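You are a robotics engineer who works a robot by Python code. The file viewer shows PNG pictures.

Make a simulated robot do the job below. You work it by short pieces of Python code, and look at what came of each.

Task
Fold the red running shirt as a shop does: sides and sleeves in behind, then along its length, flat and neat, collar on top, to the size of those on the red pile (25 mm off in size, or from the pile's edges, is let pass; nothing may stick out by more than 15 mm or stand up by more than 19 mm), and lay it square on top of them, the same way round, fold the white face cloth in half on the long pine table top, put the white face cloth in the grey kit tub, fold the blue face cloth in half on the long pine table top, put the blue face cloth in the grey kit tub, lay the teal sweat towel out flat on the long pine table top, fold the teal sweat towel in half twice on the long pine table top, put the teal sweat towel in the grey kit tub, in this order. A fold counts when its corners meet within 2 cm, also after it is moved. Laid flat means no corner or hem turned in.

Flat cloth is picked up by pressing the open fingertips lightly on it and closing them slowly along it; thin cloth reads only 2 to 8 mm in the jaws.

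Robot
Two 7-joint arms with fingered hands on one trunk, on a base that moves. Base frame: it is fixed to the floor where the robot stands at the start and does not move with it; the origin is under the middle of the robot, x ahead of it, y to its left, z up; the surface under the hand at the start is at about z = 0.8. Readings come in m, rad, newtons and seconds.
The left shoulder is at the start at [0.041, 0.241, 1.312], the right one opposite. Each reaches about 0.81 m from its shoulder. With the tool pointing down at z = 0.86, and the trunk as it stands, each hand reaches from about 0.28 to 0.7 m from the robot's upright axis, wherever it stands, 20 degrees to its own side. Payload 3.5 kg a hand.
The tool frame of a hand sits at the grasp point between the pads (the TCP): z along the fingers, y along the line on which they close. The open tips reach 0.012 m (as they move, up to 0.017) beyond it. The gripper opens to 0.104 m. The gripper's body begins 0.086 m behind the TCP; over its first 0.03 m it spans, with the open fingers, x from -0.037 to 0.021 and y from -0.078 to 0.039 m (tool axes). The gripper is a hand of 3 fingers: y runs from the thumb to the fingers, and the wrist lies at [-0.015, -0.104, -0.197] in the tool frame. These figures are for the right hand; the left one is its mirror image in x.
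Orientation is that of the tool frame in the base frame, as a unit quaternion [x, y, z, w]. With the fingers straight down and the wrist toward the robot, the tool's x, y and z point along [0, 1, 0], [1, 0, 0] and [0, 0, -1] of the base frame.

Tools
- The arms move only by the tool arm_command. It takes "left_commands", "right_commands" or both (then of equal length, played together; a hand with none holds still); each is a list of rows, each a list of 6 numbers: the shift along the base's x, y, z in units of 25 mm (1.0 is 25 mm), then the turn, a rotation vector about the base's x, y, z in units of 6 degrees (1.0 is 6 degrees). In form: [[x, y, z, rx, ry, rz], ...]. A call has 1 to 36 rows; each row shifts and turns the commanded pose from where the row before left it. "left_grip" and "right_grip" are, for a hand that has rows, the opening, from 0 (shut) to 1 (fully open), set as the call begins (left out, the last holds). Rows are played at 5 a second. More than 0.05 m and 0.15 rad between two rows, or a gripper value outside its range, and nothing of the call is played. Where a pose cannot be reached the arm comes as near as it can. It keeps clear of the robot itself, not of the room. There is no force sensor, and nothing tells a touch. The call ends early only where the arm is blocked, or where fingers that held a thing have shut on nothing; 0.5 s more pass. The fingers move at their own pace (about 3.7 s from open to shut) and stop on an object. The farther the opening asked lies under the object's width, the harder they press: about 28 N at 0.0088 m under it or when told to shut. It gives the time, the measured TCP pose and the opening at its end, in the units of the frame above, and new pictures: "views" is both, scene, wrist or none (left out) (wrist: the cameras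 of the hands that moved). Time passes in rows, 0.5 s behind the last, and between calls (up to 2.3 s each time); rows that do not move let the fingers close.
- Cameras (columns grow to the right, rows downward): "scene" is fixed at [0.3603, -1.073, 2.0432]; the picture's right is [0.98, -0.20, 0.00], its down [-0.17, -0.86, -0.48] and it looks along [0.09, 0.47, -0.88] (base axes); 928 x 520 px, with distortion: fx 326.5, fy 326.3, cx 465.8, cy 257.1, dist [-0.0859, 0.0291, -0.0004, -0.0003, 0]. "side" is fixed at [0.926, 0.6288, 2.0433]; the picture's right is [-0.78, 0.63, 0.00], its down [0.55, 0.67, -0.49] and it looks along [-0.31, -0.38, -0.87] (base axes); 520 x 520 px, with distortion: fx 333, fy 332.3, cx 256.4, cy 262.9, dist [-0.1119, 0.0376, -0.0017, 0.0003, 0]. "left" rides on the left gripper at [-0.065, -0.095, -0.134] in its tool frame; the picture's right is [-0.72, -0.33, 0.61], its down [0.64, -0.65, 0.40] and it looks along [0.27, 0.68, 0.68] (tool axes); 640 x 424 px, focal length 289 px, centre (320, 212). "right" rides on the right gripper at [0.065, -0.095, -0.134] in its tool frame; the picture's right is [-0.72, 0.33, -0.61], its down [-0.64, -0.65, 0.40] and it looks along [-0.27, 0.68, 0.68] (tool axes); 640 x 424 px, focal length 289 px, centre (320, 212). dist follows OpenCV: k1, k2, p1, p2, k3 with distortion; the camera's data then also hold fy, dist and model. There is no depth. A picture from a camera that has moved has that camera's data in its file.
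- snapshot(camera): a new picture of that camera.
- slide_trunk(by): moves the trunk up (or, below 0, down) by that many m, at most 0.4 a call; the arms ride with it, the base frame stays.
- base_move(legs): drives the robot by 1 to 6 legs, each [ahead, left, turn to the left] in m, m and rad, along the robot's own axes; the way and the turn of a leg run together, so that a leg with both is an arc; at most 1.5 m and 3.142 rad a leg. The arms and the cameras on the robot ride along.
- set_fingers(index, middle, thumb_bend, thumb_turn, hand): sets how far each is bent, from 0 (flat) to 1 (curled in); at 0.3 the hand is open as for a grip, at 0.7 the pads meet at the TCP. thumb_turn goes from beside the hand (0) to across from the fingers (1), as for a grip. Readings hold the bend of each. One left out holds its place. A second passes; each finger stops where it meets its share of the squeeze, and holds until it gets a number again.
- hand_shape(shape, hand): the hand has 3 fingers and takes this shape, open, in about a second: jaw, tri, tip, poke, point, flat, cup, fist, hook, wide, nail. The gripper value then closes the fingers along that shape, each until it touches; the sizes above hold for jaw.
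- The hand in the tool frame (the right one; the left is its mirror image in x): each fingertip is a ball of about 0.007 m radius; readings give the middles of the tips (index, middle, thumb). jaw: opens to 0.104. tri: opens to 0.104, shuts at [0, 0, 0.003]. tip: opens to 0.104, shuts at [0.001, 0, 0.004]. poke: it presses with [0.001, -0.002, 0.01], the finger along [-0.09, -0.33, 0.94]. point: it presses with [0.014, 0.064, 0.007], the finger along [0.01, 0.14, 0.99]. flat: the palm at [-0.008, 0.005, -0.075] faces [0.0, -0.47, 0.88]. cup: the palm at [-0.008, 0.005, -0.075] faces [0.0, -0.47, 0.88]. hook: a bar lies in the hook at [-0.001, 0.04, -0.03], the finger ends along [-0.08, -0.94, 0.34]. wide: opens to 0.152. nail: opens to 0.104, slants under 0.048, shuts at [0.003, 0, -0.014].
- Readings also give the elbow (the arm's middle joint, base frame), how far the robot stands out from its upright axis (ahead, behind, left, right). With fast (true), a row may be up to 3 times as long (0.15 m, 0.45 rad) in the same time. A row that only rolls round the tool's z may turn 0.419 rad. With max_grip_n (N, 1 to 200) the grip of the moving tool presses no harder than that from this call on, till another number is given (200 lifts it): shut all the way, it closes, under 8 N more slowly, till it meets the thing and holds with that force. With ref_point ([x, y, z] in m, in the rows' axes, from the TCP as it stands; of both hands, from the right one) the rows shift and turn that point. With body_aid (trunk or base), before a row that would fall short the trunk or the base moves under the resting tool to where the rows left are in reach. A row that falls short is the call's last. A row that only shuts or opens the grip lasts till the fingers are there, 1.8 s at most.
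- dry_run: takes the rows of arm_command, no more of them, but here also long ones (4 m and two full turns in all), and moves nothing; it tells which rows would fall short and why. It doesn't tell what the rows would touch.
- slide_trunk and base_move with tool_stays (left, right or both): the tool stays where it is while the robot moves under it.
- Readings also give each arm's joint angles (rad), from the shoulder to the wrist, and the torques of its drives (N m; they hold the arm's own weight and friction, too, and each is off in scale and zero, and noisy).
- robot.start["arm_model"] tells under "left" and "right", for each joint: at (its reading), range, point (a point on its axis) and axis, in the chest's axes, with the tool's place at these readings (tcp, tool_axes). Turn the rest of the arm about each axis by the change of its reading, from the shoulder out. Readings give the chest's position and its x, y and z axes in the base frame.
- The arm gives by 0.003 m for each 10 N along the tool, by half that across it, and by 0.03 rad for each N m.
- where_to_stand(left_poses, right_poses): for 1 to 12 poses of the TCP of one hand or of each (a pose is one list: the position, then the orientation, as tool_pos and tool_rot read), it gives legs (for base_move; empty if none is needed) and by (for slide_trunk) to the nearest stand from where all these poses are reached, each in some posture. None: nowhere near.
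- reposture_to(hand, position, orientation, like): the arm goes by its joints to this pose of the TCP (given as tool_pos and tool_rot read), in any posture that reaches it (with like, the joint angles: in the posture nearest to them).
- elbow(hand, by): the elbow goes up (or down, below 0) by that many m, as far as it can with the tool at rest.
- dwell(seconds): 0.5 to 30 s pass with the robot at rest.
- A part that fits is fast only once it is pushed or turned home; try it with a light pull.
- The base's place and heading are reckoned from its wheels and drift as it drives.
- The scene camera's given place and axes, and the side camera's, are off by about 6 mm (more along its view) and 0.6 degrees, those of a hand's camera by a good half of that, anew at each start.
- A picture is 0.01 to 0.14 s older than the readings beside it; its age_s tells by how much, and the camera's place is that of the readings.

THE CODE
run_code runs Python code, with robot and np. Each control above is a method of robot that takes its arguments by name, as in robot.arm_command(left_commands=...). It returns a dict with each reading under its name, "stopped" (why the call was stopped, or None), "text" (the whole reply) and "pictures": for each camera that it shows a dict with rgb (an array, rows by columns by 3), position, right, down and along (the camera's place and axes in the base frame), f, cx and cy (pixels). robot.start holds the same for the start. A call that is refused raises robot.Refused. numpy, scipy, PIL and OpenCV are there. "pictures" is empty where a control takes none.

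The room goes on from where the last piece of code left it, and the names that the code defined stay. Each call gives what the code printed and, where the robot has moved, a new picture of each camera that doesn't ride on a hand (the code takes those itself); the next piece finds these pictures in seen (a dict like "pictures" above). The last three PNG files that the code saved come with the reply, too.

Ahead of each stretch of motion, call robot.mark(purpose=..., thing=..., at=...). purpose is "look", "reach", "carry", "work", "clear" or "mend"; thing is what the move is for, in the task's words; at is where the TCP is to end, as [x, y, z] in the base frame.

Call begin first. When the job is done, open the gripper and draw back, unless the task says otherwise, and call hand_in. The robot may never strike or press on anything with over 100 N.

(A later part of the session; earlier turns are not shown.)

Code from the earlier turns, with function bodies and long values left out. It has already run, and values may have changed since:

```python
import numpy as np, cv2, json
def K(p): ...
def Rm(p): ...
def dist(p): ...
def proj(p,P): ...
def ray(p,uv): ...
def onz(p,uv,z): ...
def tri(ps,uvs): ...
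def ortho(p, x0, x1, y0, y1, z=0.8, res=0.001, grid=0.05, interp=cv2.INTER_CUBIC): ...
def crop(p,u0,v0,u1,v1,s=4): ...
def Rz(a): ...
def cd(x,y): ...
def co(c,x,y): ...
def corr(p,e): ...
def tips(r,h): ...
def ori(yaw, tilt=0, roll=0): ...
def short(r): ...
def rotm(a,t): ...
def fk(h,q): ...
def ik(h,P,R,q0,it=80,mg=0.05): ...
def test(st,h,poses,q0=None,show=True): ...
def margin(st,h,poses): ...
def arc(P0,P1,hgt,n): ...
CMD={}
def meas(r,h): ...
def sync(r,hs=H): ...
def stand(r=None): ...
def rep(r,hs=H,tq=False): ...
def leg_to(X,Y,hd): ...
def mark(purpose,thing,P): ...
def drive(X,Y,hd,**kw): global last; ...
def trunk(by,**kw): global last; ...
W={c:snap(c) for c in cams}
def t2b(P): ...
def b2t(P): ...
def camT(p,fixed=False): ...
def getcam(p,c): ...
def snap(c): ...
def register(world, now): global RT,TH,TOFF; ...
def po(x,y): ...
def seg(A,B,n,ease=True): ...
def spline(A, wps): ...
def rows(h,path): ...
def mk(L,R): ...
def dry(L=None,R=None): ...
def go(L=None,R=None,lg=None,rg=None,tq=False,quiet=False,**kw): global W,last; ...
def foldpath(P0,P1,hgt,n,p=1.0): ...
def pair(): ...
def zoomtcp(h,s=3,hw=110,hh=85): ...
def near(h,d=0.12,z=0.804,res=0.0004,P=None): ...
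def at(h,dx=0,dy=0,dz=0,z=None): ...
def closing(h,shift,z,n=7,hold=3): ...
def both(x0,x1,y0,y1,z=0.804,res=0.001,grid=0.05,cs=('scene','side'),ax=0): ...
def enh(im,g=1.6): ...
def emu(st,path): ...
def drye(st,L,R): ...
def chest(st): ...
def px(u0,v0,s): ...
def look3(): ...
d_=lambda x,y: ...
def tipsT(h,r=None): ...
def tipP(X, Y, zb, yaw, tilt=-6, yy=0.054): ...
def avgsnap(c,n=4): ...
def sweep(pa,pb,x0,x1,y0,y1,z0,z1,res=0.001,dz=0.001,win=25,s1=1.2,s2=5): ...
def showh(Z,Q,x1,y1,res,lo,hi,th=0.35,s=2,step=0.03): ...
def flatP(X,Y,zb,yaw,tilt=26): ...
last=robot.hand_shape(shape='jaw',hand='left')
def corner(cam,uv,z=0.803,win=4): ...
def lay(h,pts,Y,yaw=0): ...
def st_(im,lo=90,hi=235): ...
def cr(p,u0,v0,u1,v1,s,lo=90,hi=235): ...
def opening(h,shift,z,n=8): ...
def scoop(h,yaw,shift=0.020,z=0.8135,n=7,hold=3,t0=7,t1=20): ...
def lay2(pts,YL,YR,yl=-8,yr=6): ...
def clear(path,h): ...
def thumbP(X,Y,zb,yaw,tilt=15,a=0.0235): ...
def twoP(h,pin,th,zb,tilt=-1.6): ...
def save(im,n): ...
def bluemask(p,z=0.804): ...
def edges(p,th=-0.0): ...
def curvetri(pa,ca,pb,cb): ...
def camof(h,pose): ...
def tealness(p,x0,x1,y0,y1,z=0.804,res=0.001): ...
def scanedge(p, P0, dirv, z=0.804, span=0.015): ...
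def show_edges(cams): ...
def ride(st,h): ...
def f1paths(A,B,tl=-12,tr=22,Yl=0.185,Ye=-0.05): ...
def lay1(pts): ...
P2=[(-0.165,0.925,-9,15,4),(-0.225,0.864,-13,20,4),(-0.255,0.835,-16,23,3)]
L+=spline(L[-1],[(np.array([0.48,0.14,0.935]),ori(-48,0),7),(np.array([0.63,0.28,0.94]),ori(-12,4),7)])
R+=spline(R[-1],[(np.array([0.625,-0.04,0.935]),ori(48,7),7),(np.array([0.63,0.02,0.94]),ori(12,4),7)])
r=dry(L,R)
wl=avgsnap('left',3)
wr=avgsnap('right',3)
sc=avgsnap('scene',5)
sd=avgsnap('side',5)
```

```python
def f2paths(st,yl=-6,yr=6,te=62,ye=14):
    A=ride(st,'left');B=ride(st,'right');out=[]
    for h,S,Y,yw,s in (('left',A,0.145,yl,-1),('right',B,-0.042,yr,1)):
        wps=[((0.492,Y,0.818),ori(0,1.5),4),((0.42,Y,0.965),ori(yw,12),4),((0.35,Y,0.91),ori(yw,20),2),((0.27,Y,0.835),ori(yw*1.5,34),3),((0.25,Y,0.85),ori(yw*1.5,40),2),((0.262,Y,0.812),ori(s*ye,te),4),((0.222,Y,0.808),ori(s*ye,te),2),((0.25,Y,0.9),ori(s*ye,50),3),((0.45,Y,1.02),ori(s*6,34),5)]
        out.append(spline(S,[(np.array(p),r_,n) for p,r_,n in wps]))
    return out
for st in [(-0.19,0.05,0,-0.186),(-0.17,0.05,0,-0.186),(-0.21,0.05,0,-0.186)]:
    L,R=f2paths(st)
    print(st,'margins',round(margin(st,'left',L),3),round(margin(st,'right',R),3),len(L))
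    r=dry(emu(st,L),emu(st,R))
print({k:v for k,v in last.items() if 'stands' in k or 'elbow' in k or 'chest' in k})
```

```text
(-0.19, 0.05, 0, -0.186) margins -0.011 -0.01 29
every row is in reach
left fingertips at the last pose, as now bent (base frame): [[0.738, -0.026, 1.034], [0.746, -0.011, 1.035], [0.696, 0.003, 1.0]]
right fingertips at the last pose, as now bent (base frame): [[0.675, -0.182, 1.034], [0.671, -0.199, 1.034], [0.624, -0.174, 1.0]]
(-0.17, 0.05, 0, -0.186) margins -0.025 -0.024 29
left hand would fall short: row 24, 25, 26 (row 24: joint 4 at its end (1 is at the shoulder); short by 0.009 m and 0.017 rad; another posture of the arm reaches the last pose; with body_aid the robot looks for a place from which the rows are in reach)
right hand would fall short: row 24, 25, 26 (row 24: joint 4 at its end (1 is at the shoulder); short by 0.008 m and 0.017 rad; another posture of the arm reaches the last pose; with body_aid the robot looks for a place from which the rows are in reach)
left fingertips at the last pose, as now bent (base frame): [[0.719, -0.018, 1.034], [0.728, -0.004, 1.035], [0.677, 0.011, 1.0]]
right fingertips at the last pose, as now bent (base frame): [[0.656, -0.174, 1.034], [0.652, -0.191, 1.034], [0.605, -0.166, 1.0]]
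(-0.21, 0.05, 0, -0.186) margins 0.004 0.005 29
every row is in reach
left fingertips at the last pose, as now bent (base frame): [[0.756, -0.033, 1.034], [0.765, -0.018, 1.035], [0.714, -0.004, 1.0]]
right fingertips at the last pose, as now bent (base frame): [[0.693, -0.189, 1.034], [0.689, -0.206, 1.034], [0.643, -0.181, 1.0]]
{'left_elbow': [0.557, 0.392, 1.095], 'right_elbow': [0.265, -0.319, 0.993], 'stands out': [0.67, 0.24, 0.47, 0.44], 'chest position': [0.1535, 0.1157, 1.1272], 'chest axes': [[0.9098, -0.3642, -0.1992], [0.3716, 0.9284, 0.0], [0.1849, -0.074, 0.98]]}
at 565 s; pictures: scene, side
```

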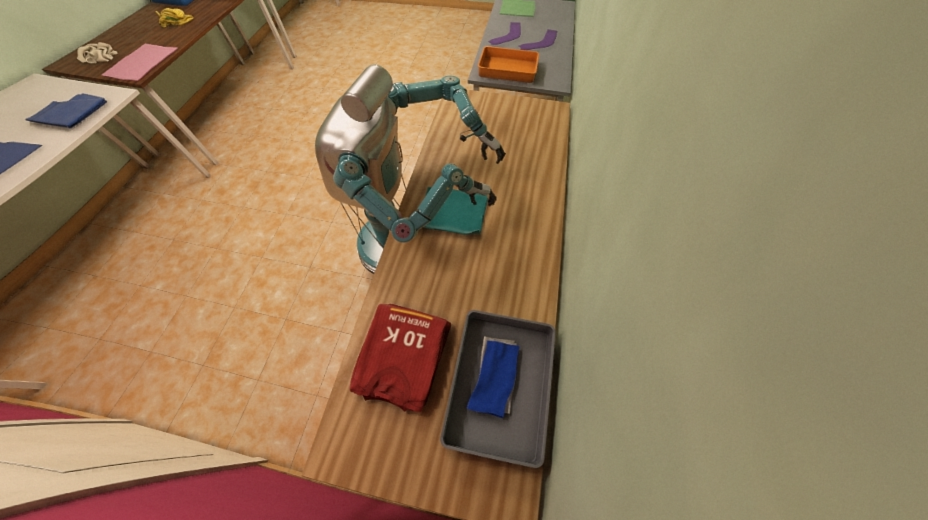

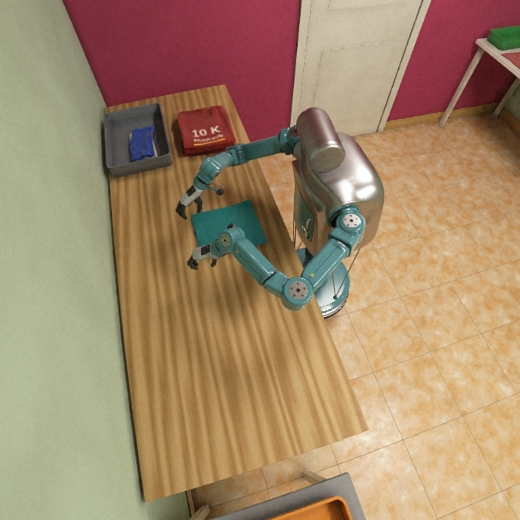

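```python
for st in [(-0.21,0.05,0,-0.186),(-0.23,0.05,0,-0.186),(-0.25,0.05,0,-0.186)]:
    L,R=f2paths(st)
    print(st,[round(margin(st,'left',[p]),3) for p in L])
    r=dry(emu(st,L),emu(st,R))
```

```text
(-0.21, 0.05, 0, -0.186) [np.float64(0.15), np.float64(0.109), np.float64(0.064), np.float64(0.042), np.float64(0.06), np.float64(0.092), np.float64(0.125), np.float64(0.157), np.float64(0.128), np.float64(0.089), np.float64(0.061), np.float64(0.048), np.float64(0.042), np.float64(0.03), np.float64(0.025), np.float64(0.039), np.float64(0.063), np.float64(0.09), np.float64(0.115), np.float64(0.108), np.float64(0.101), np.float64(0.073), np.float64(0.034), np.float64(0.006), np.float64(0.004), np.float64(0.032), np.float64(0.079), np.float64(0.124), np.float64(0.147)]
every row is in reach
left fingertips at the last pose, as now bent (base frame): [[0.756, -0.033, 1.034], [0.765, -0.018, 1.035], [0.714, -0.004, 1.0]]
right fingertips at the last pose, as now bent (base frame): [[0.693, -0.189, 1.034], [0.689, -0.206, 1.034], [0.643, -0.181, 1.0]]
(-0.23, 0.05, 0, -0.186) [np.float64(0.147), np.float64(0.099), np.float64(0.048), np.float64(0.023), np.float64(0.041), np.float64(0.072), np.float64(0.105), np.float64(0.138), np.float64(0.147), np.float64(0.107), np.float64(0.079), np.float64(0.063), np.float64(0.056), np.float64(0.044), np.float64(0.038), np.float64(0.051), np.float64(0.074), np.float64(0.101), np.float64(0.125), np.float64(0.117), np.float64(0.109), np.float64(0.082), np.float64(0.045), np.float64(0.019), np.float64(0.02), np.float64(0.05), np.float64(0.098), np.float64(0.143), np.float64(0.162)]
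every row is in reach
left fingertips at the last pose, as now bent (base frame): [[0.775, -0.04, 1.034], [0.783, -0.026, 1.035], [0.733, -0.011, 1.0]]
right fingertips at the last pose, as now bent (base frame): [[0.712, -0.197, 1.034], [0.708, -0.213, 1.034], [0.661, -0.189, 1.0]]
(-0.25, 0.05, 0, -0.186) [np.float64(0.144), np.float64(0.09), np.float64(0.032), np.float64(0.004), np.float64(0.022), np.float64(0.053), np.float64(0.086), np.float64(0.118), np.float64(0.162), np.float64(0.126), np.float64(0.097), np.float64(0.08), np.float64(0.071), np.float64(0.058), np.float64(0.052), np.float64(0.064), np.float64(0.086), np.float64(0.112), np.float64(0.135), np.float64(0.127), np.float64(0.118), np.float64(0.093), np.float64(0.057), np.float64(0.033), np.float64(0.037), np.float64(0.068), np.float64(0.117), np.float64(0.162), np.float64(0.142)]
every row is in reach
left fingertips at the last pose, as now bent (base frame): [[0.793, -0.048, 1.034], [0.802, -0.033, 1.035], [0.751, -0.019, 1.0]]
right fingertips at the last pose, as now bent (base frame): [[0.731, -0.204, 1.034], [0.727, -0.221, 1.034], [0.68, -0.196, 1.0]]
at 565 s; pictures: scene, side
```

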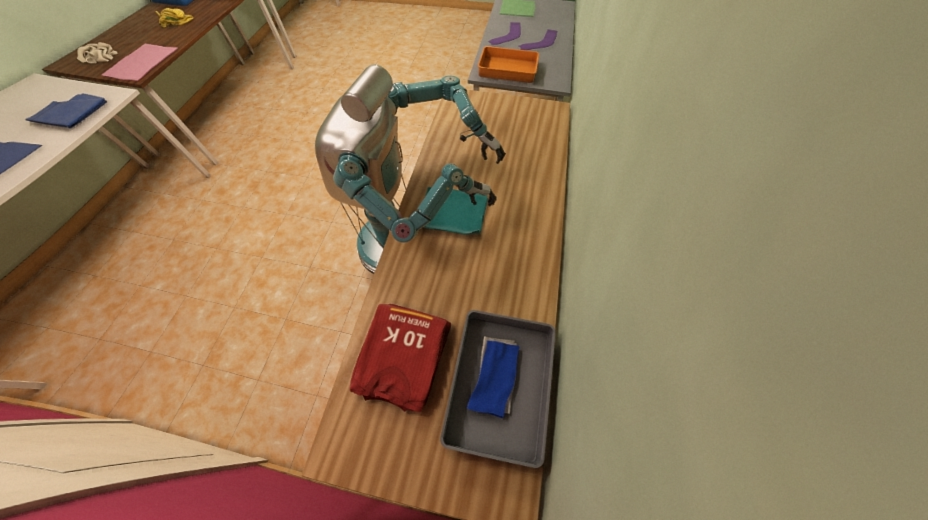

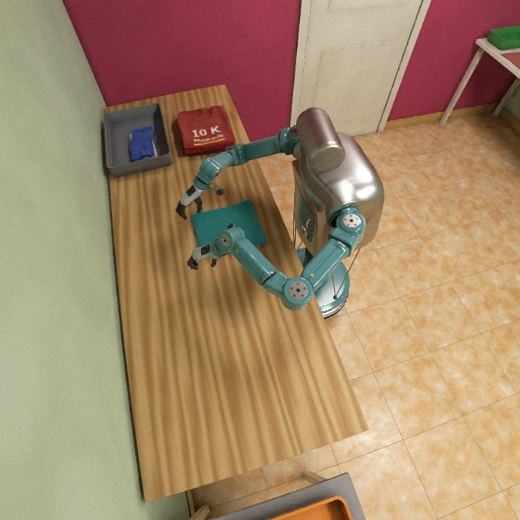

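```python
wl0,wr0=wl,wr
mark('reach','teal sweat towel',(0.492,0.145,0.818))
drive(-0.22,0.05,0)
wl=avgsnap('left',3);wr=avgsnap('right',3);sc=avgsnap('scene',4); sd=avgsnap('side',4)
save(np.hstack([wl['rgb'],wr['rgb']]),'a')
save(np.hstack([ortho(wl,0.2,0.72,-0.17,0.28,z=0.807,res=0.0006),ortho(wr,0.2,0.72,-0.17,0.28,z=0.807,res=0.0006)]),'b')
save(np.hstack([ortho(sc,0.2,0.72,-0.17,0.28,z=0.807,res=0.0006),ortho(sd,0.2,0.72,-0.17,0.28,z=0.807,res=0.0006)]),'c')
```

```text
t 566.7 stopped None stand [-0.223  0.051  0.227 -0.186]
  left [0.3769 0.1804 0.9413] d(mm) [0. 0. 0.] drot [0. 0. 0.] w 0.0442 tipz [0.9317 0.9326 0.9282] q [ 1.64  0.67 -1.37  1.81  0.92 -1.27  0.96]
  right [ 0.3784 -0.0793  0.9406] d(mm) [0. 0. 0.] drot [0. 0. 0.] w 0.0463 tipz [0.932  0.9324 0.9285] q [ 1.21  0.48 -0.79  1.82  0.65 -1.58  0.66]
at 567 s; pictures: scene, side, a.png, b.png, c.png
```

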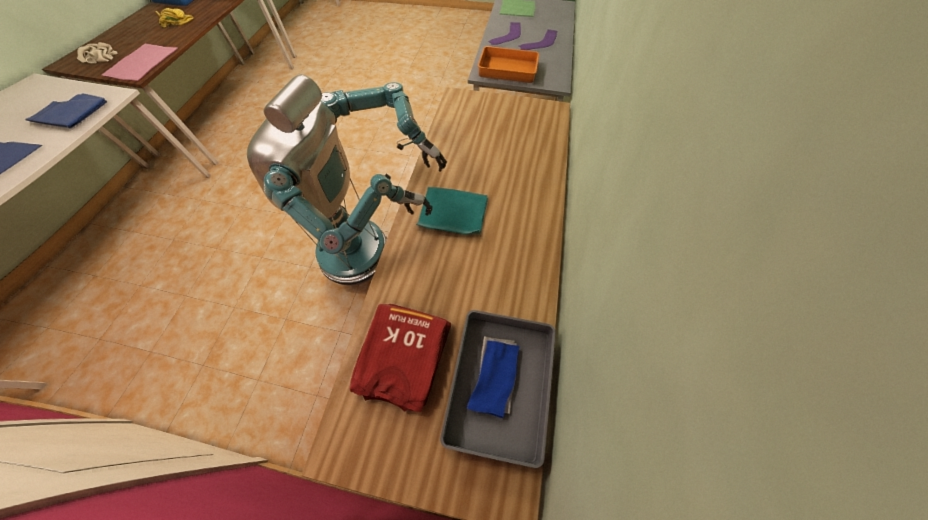

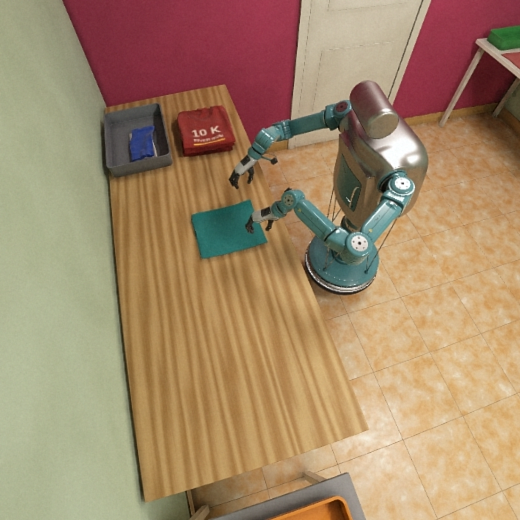

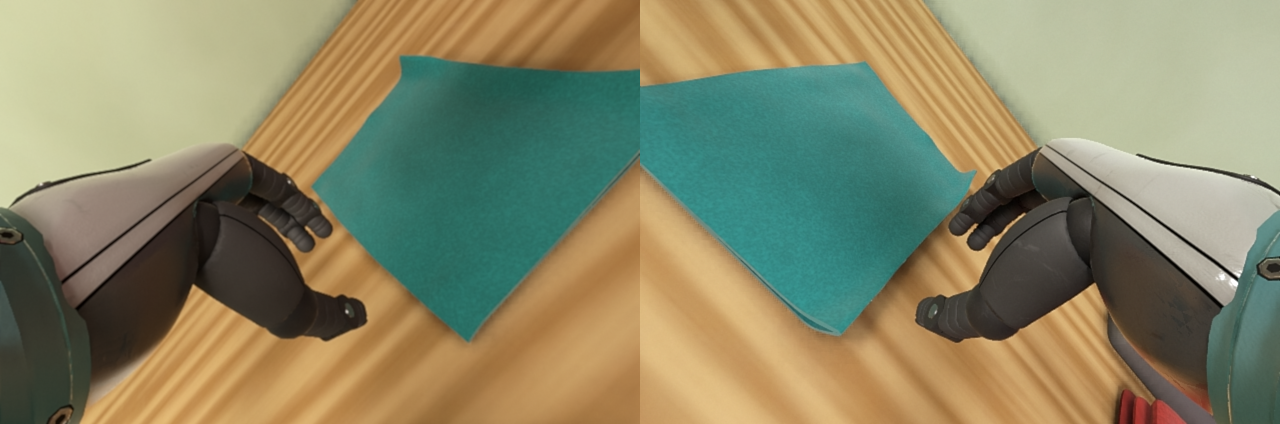

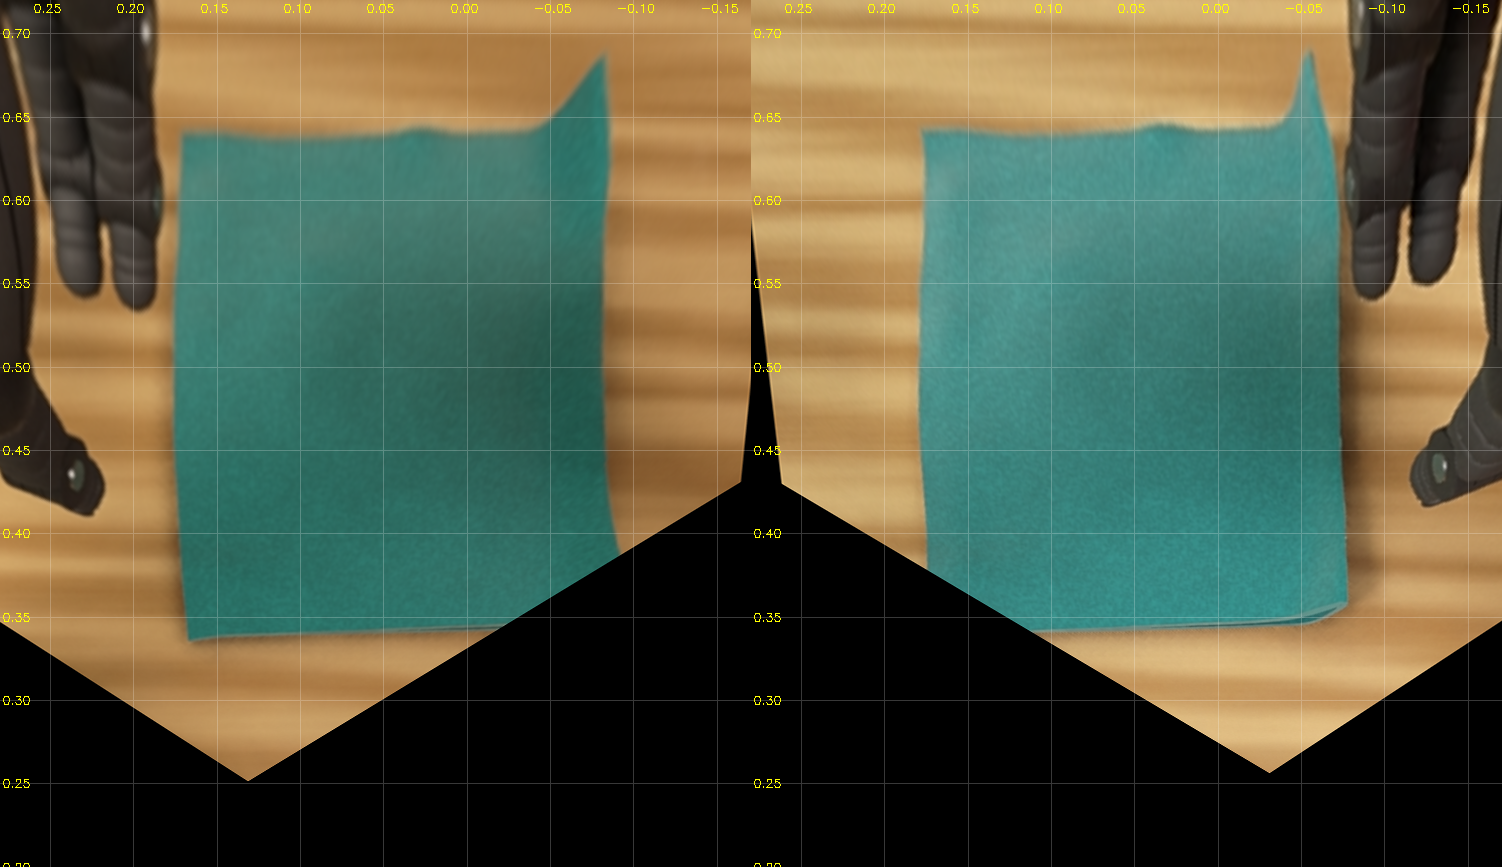

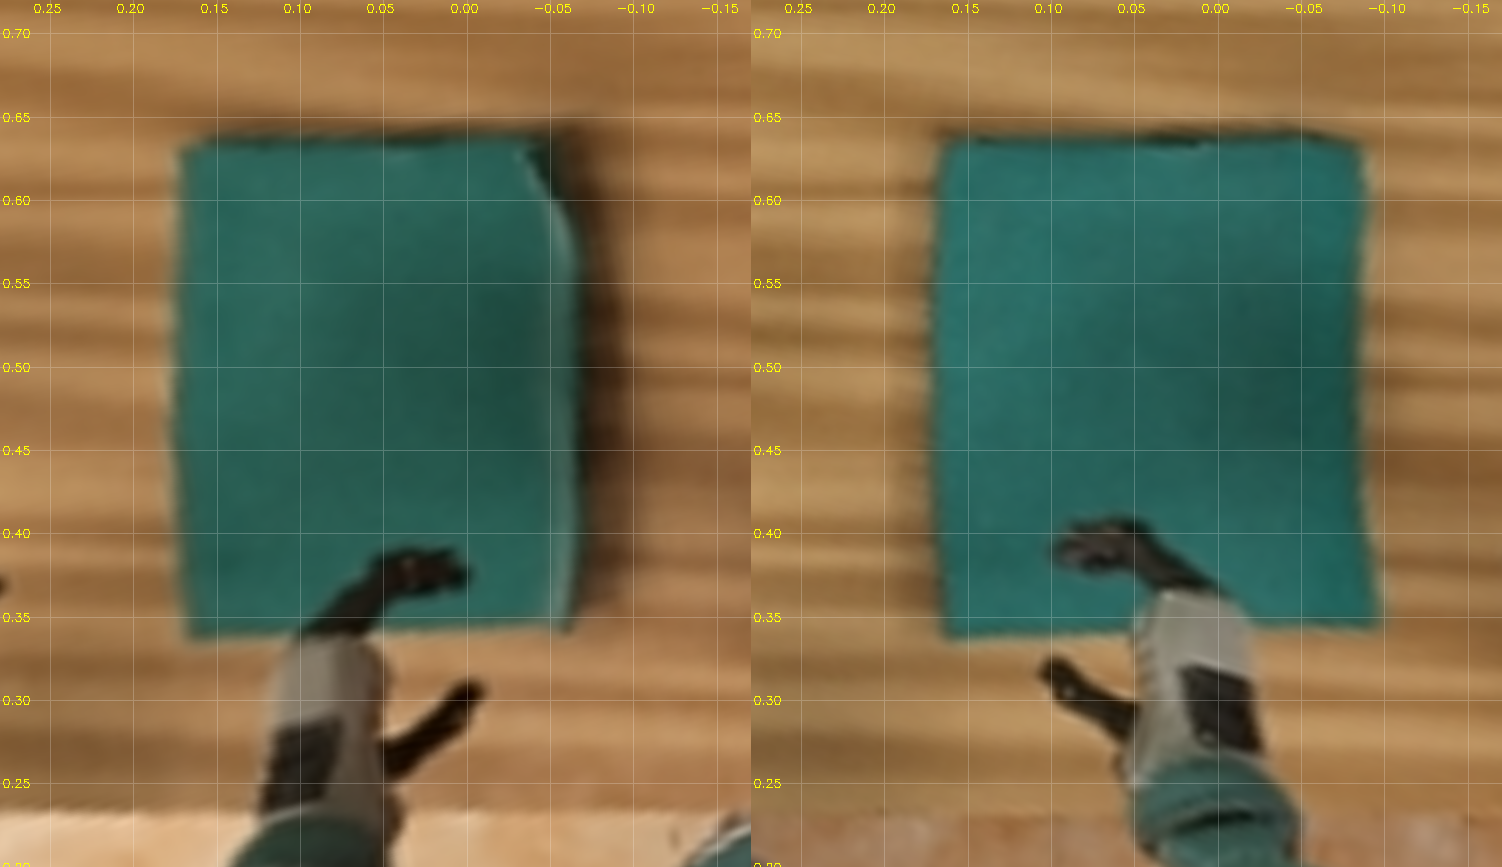

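```python
save(np.hstack([cr(wl,295,165,345,215,12,10,230),cr(wr,200,40,250,90,12,10,230),cr(wl,440,305,490,355,12,10,230)]),'a')
save(np.hstack([cr(wl,380,40,430,90,12,10,230),cr(wr,295,150,345,200,12,10,230),cr(wr,160,295,210,345,12,10,230)]),'b')
print('far-left',tri([wl,wr],[(312.5,187),(226.5,62.5)]))
print('far-right',tri([wl,wr],[(400.5,56),(335.5,172.5)]))
# table edge by the hand cameras is out of view; wood grain registration
def grain(p,x0,x1,y0,y1):
    im=ortho(p,x0,x1,y0,y1,z=0.801,res=0.001,grid=0).astype(np.float32);return im
save(np.hstack([grain(wl0,0.6,1.05,-0.2,0.35),grain(wl,0.6,1.05,-0.2,0.35),grain(wr,0.6,1.05,-0.2,0.35)]),'c')
```

```text
far-left (array([0.6314, 0.169 , 0.8119]), [0.0021, 0.0021])
far-right (array([ 0.6331, -0.055 ,  0.8379]), [0.0001, 0.0001])
at 567 s; pictures: a.png, b.png, c.png
```

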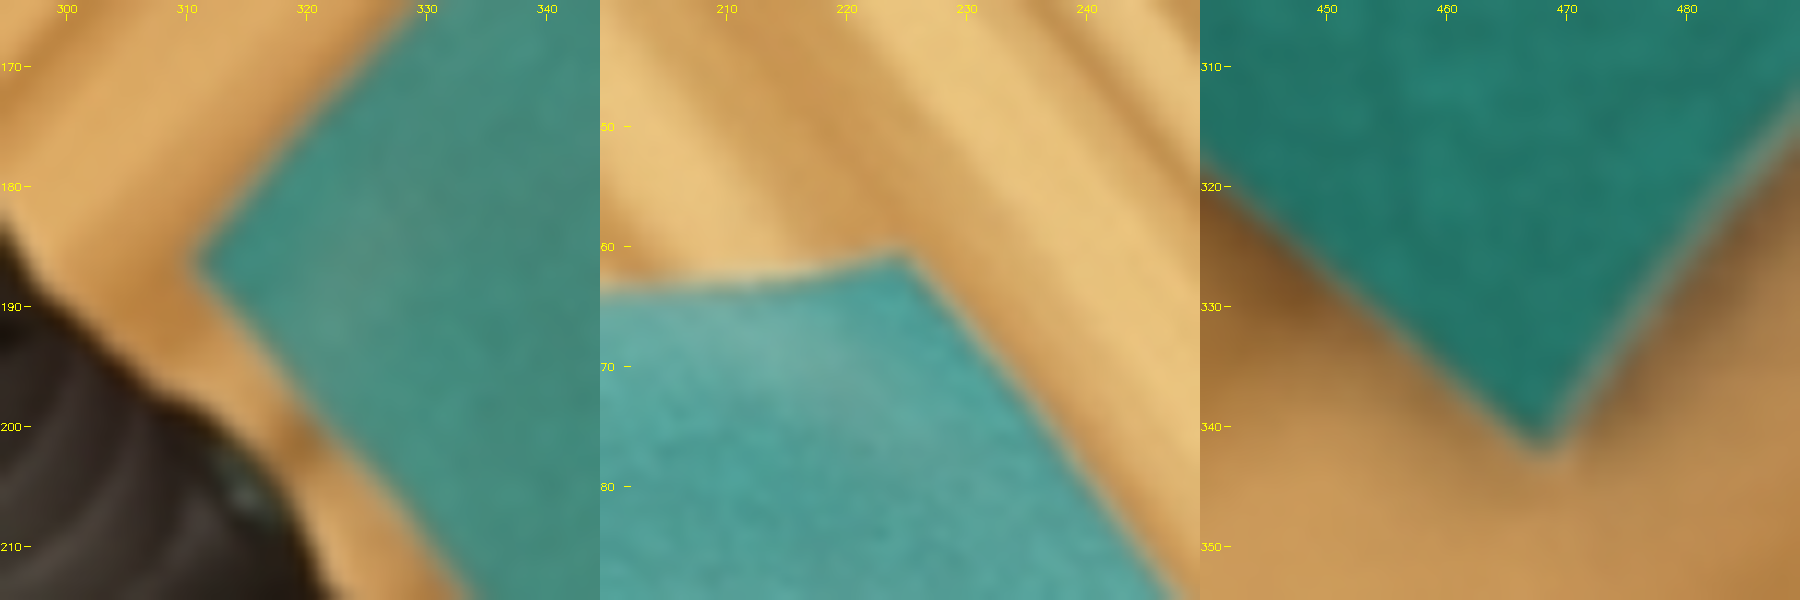

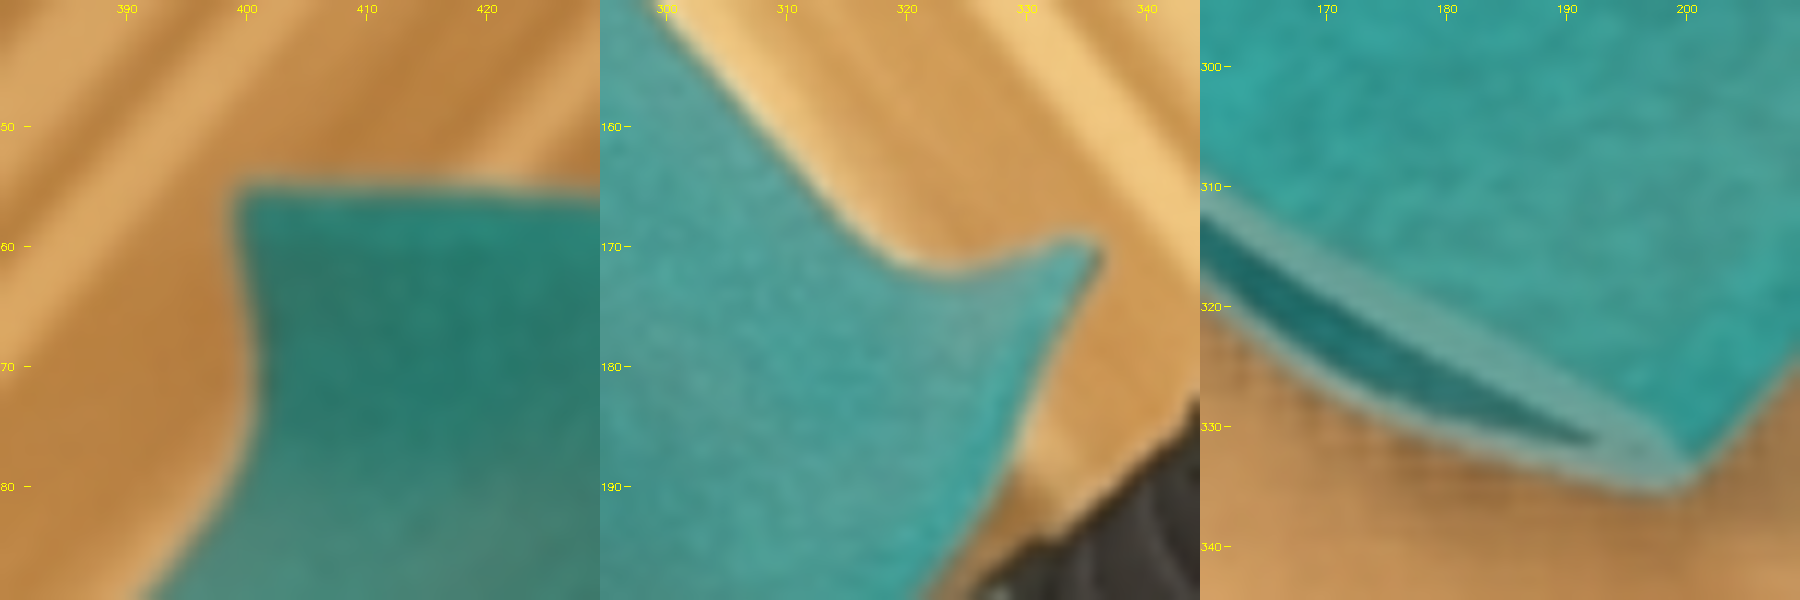

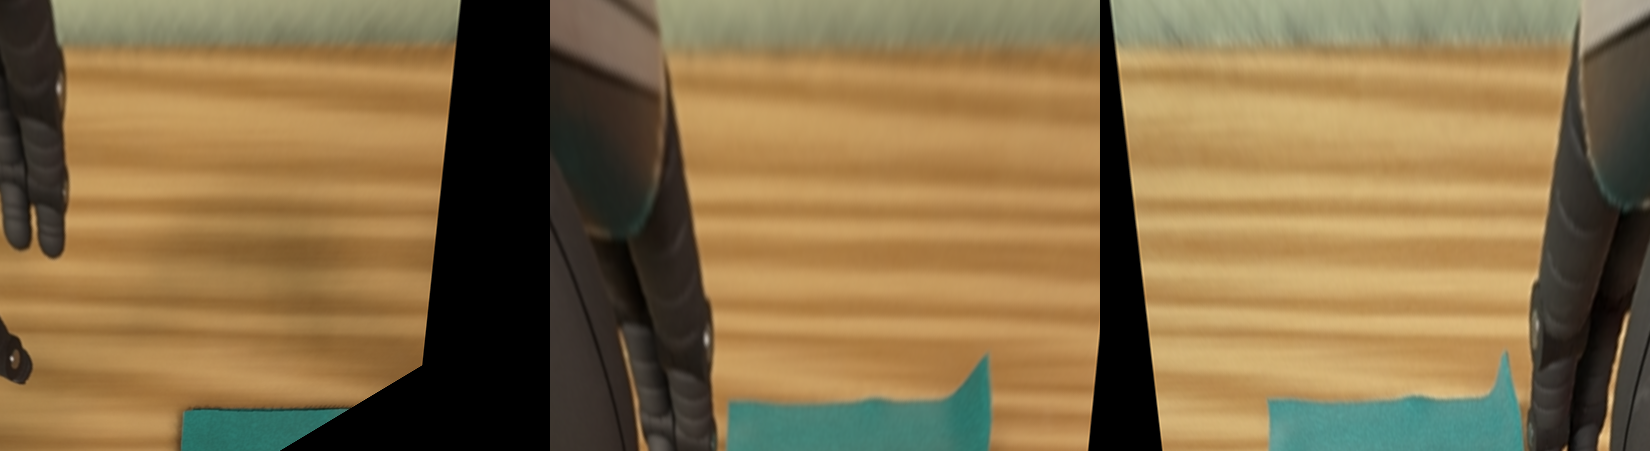

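```python
save(np.hstack([cr(wr0,90,170,140,220,16,10,230),cr(wl0,490,185,540,235,16,10,230)]),'a')
print(onz(wr0,(115,192.5),0.803),onz(wl0,(505,209),0.803),wr0['position'],wl0['position'])
for Y in (0.16,0.14,0.10,0.05,0.0,-0.03,-0.045):
    row=[]
    for c in (wl,wr,sc,sd,wl0,wr0):
        f=scanedge(c,(0.637,Y),(1,0),z=0.807,span=0.02);n=scanedge(c,(0.341,Y),(-1,0),z=0.806,span=0.02);row.append((None if f is None else round(float(f[0]),4),None if n is None else round(float(n[0]),4)))
    print('Y',Y,row)
for X in (0.36,0.42,0.46,0.49,0.53,0.58,0.62):
    row=[]
    for c in (wl,wr,sc,sd):
        l=scanedge(c,(X,0.172),(0,1),z=0.807,span=0.02);r_=scanedge(c,(X,-0.075),(0,-1),z=0.815,span=0.025);row.append((None if l is None else round(float(l[1]),4),None if r_ is None else round(float(r_[1]),4)))
    print('X',X,row)
print(wl['position'],wr['position'])
```

```text
[[0.6414 0.1615 0.803 ]] [[0.641 0.159 0.803]] [0.5147 0.0617 1.0655] [0.512  0.2394 1.0696]
Y 0.16 [(0.6416, 0.3368), (0.6436, None), (0.6354, 0.3364), (0.6416, 0.3372), (0.64, None), (0.6408, None)]
Y 0.14 [(0.6406, 0.3386), (0.6416, None), (0.6416, 0.338), (0.6406, 0.3374), (0.6406, None), (0.6424, None)]
Y 0.1 [(0.6386, 0.3396), (0.6402, None), (0.6424, 0.3354), (0.6412, 0.3424), (0.64, None), (0.642, None)]
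Y 0.05 [(0.64, 0.3404), (0.6428, 0.3422), (0.6438, None), (0.6422, 0.3414), (0.641, None), (0.643, None)]
Y 0.0 [(0.6402, None), (0.6422, 0.3434), (0.645, 0.342), (0.644, None), (None, None), (0.6436, None)]
Y -0.03 [(0.641, None), (0.6438, 0.3444), (0.6442, 0.3438), (0.6434, 0.3424), (None, None), (0.6444, None)]
Y -0.045 [(0.6454, None), (None, 0.3448), (None, 0.3428), (0.6434, 0.3426), (None, None), (0.6448, None)]
X 0.36 [(0.1708, None), (None, -0.0776), (0.1706, -0.0804), (0.1692, -0.0892)]
X 0.42 [(0.1744, -0.0782), (0.1764, -0.0798), (0.1746, -0.0826), (0.1726, -0.0802)]
X 0.46 [(0.1768, -0.0762), (0.1792, -0.0814), (0.177, -0.0916), (0.1742, -0.0788)]
X 0.49 [(0.1764, -0.0752), (0.1796, -0.0806), (0.1762, -0.091), (0.1726, -0.0784)]
X 0.53 [(0.1764, -0.0754), (0.1788, -0.082), (0.1744, -0.0916), (0.1736, -0.079)]
X 0.58 [(None, -0.0762), (0.1764, None), (0.1724, -0.087), (0.1708, -0.0808)]
X 0.62 [(None, -0.0786), (0.1762, None), (0.1724, None), (0.1694, -0.0802)]
[0.2601 0.1394 1.07  ] [ 0.2636 -0.0384  1.0658]
at 567 s; pictures: a.png
```

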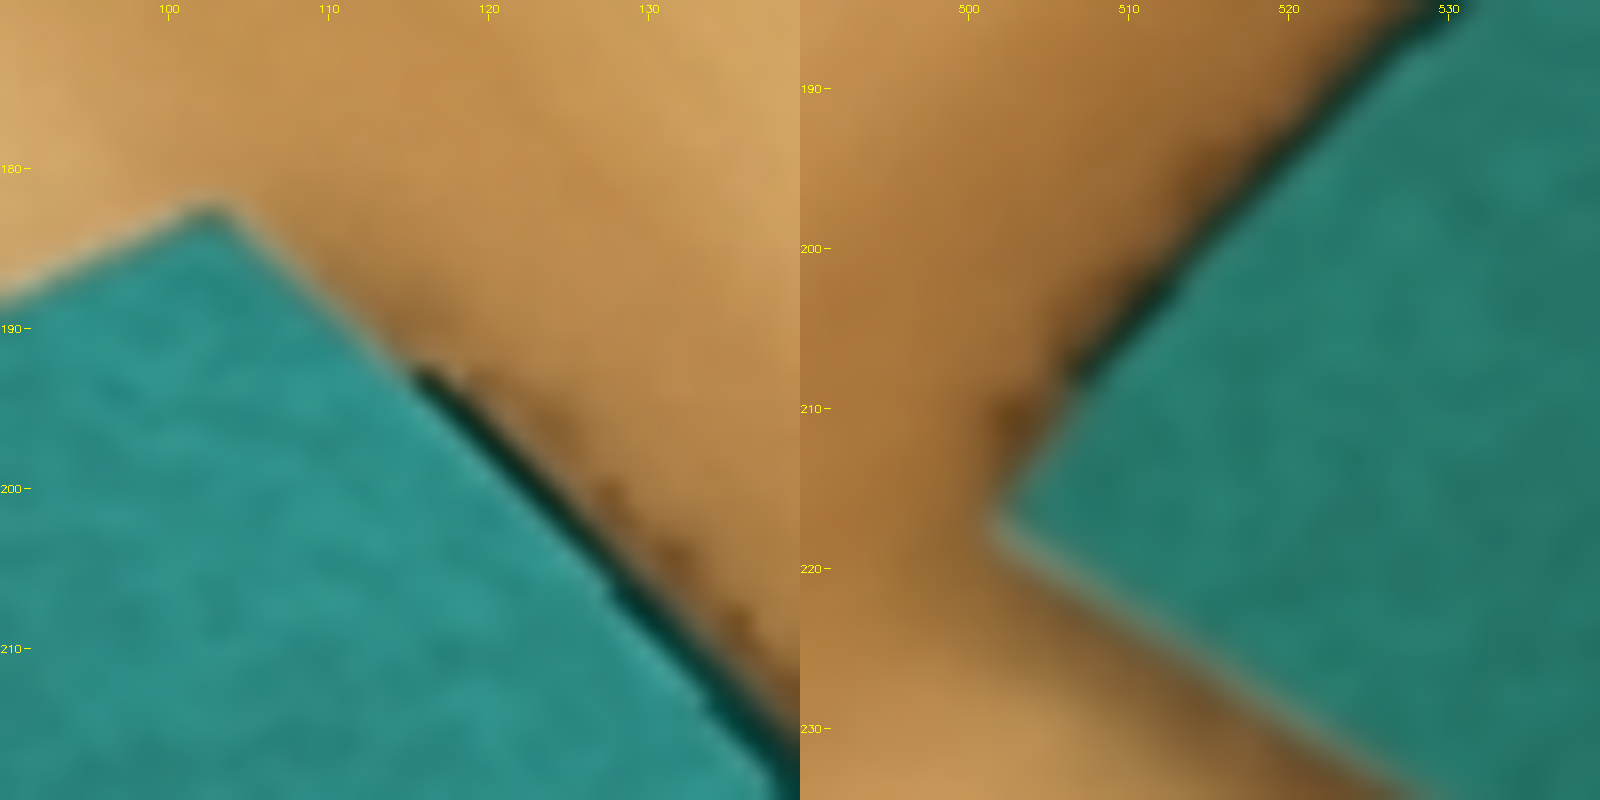

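```python
PL=np.array([0.495,0.146,0.8152]);PR=np.array([0.4995,-0.044,0.8160])
L=spline(CMD['left'],[(PL+[-0.012,0.004,0.05],ori(-1,2),6),(PL+[0,0,0.012],ori(1,1.5),3),(PL,ori(1,1.5),3)])
R=spline(CMD['right'],[(PR+[-0.012,-0.004,0.05],ori(3,2),6),(PR+[0,0,0.012],ori(1,1.5),3),(PR,ori(1,1.5),3)])
r=dry(L,R)
if 'fall short' not in r['text']:
    mark('reach','teal sweat towel',PL)
    go(L,R,0.62,0.62,views='wrist',tq=True)
    wl=W['left'];wr=W['right']
    save(np.hstack([wl['rgb'],wr['rgb']]),'a')
```

```text
every row is in reach
left fingertips at the last pose, as now bent (base frame): [[0.545, -0.051, 0.812], [0.552, -0.035, 0.812], [0.49, -0.023, 0.81]]
right fingertips at the last pose, as now bent (base frame): [[0.482, -0.218, 0.813], [0.477, -0.234, 0.813], [0.423, -0.202, 0.812]]
t 569.6 stopped None stand [-0.223  0.051  0.227 -0.186]
  left [0.4947 0.146  0.8173] d(mm) [-0.3  0.   2.1] drot [ 0.1 -0.1 -0.1] w 0.0528 tipz [0.8076 0.8081 0.8058] q [ 1.5   0.19 -1.44  0.92  0.79 -1.    0.92]
    tq [18.69, -0.38, 3.87, 0.82, -0.37, 0.15, 0.09] tips [[-0.0055, 0.0331, 0.0036], [0.0109, 0.0355, 0.0032], [0.0007, -0.0315, 0.0036]] bend [0.51, 0.49, 0.51, 1.0]
  right [ 0.4999 -0.0445  0.8184] d(mm) [ 0.4 -0.5  2.4] drot [-0.1 -0.2  0.3] w 0.0645 tipz [0.8094 0.8076 0.8076] q [ 1.29  0.09 -0.89  0.88  0.43 -1.12  0.62]
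    tq [12.59, -1.09, 2.13, 3.38, 0.08, 0.14, -0.01] tips [[0.0064, 0.0388, 0.0032], [-0.0111, 0.0392, 0.005], [-0.0005, -0.0404, 0.0026]] bend [0.45, 0.45, 0.46, 1.0]
at 570 s; pictures: scene, side, a.png
```

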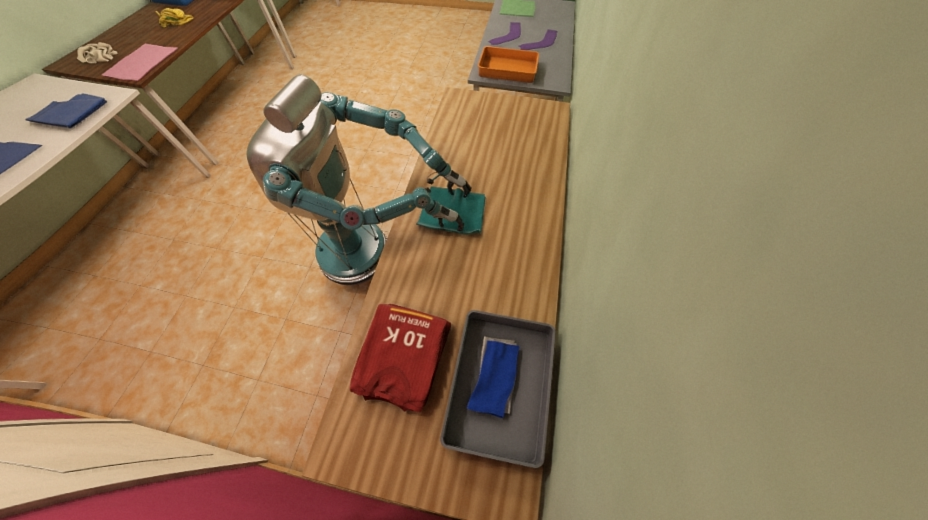

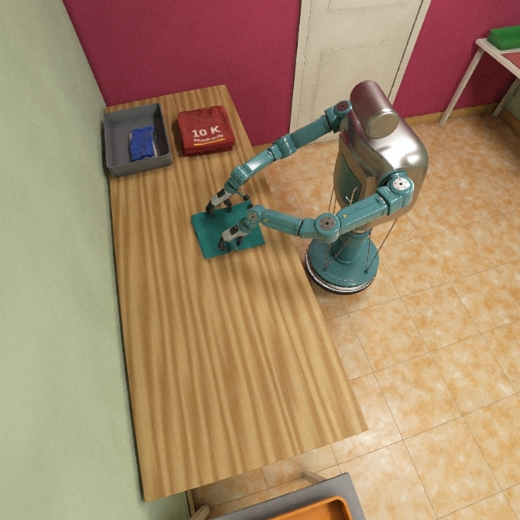

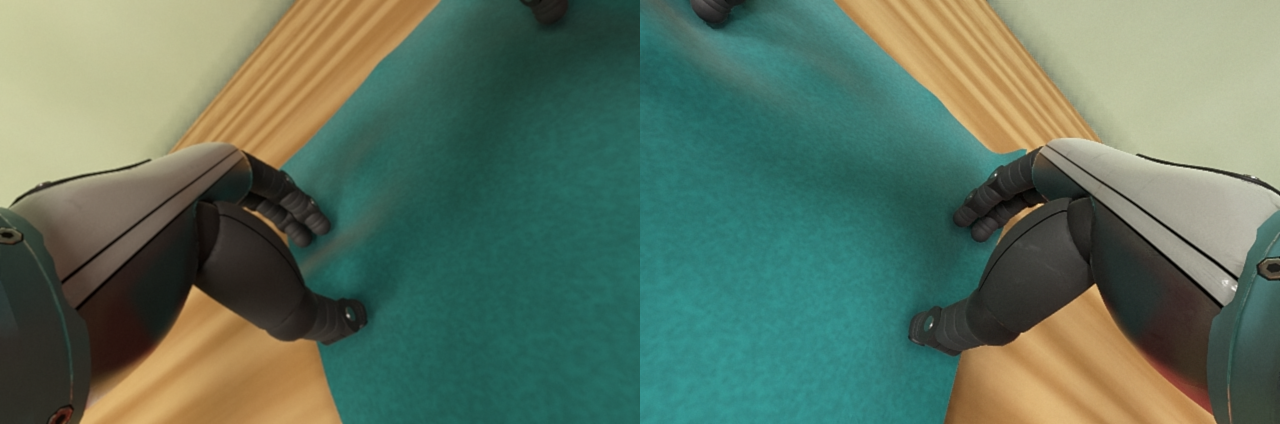

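```python
sc0,sd0=sc,sd
wl=avgsnap('left',3);wr=avgsnap('right',3);sc=avgsnap('scene',4); sd=avgsnap('side',4)
def edges2(cams,f0=0.63,n0=0.345,Ys=(0.16,0.14,0.10,0.05,0.0,-0.03,-0.045)):
    for Y in Ys:
        row=[]
        for c in cams:
            f=scanedge(c,(f0,Y),(1,0),z=0.807,span=0.025);n=scanedge(c,(n0,Y),(-1,0),z=0.806,span=0.025);row.append((None if f is None else round(float(f[0]),4),None if n is None else round(float(n[0]),4)))
        print('Y',Y,row)
edges2((wl,wr,sc,sd))
save(np.hstack([ortho(wl,0.3,0.72,-0.15,0.25,z=0.807,res=0.0005),ortho(wr,0.3,0.72,-0.15,0.25,z=0.807,res=0.0005)]),'b')
save(np.hstack([ortho(sc,0.3,0.72,-0.15,0.25,z=0.807,res=0.0005),ortho(sd,0.3,0.72,-0.15,0.25,z=0.807,res=0.0005)]),'c')
```

```text
Y 0.16 [(None, None), (None, None), (0.6238, 0.3496), (0.6258, 0.3488)]
Y 0.14 [(0.6298, None), (None, None), (0.6278, None), (0.6282, 0.3482)]
Y 0.1 [(0.6306, None), (0.6326, None), (0.6322, None), (0.6326, 0.347)]
Y 0.05 [(0.6374, None), (0.6398, None), (0.639, None), (0.639, None)]
Y 0.0 [(0.6394, None), (0.6416, None), (0.6436, 0.344), (0.6418, None)]
Y -0.03 [(None, None), (0.6446, None), (0.6442, 0.3438), (0.6434, None)]
Y -0.045 [(None, None), (None, None), (None, 0.3414), (0.6434, None)]
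at 570 s; pictures: b.png, c.png
```

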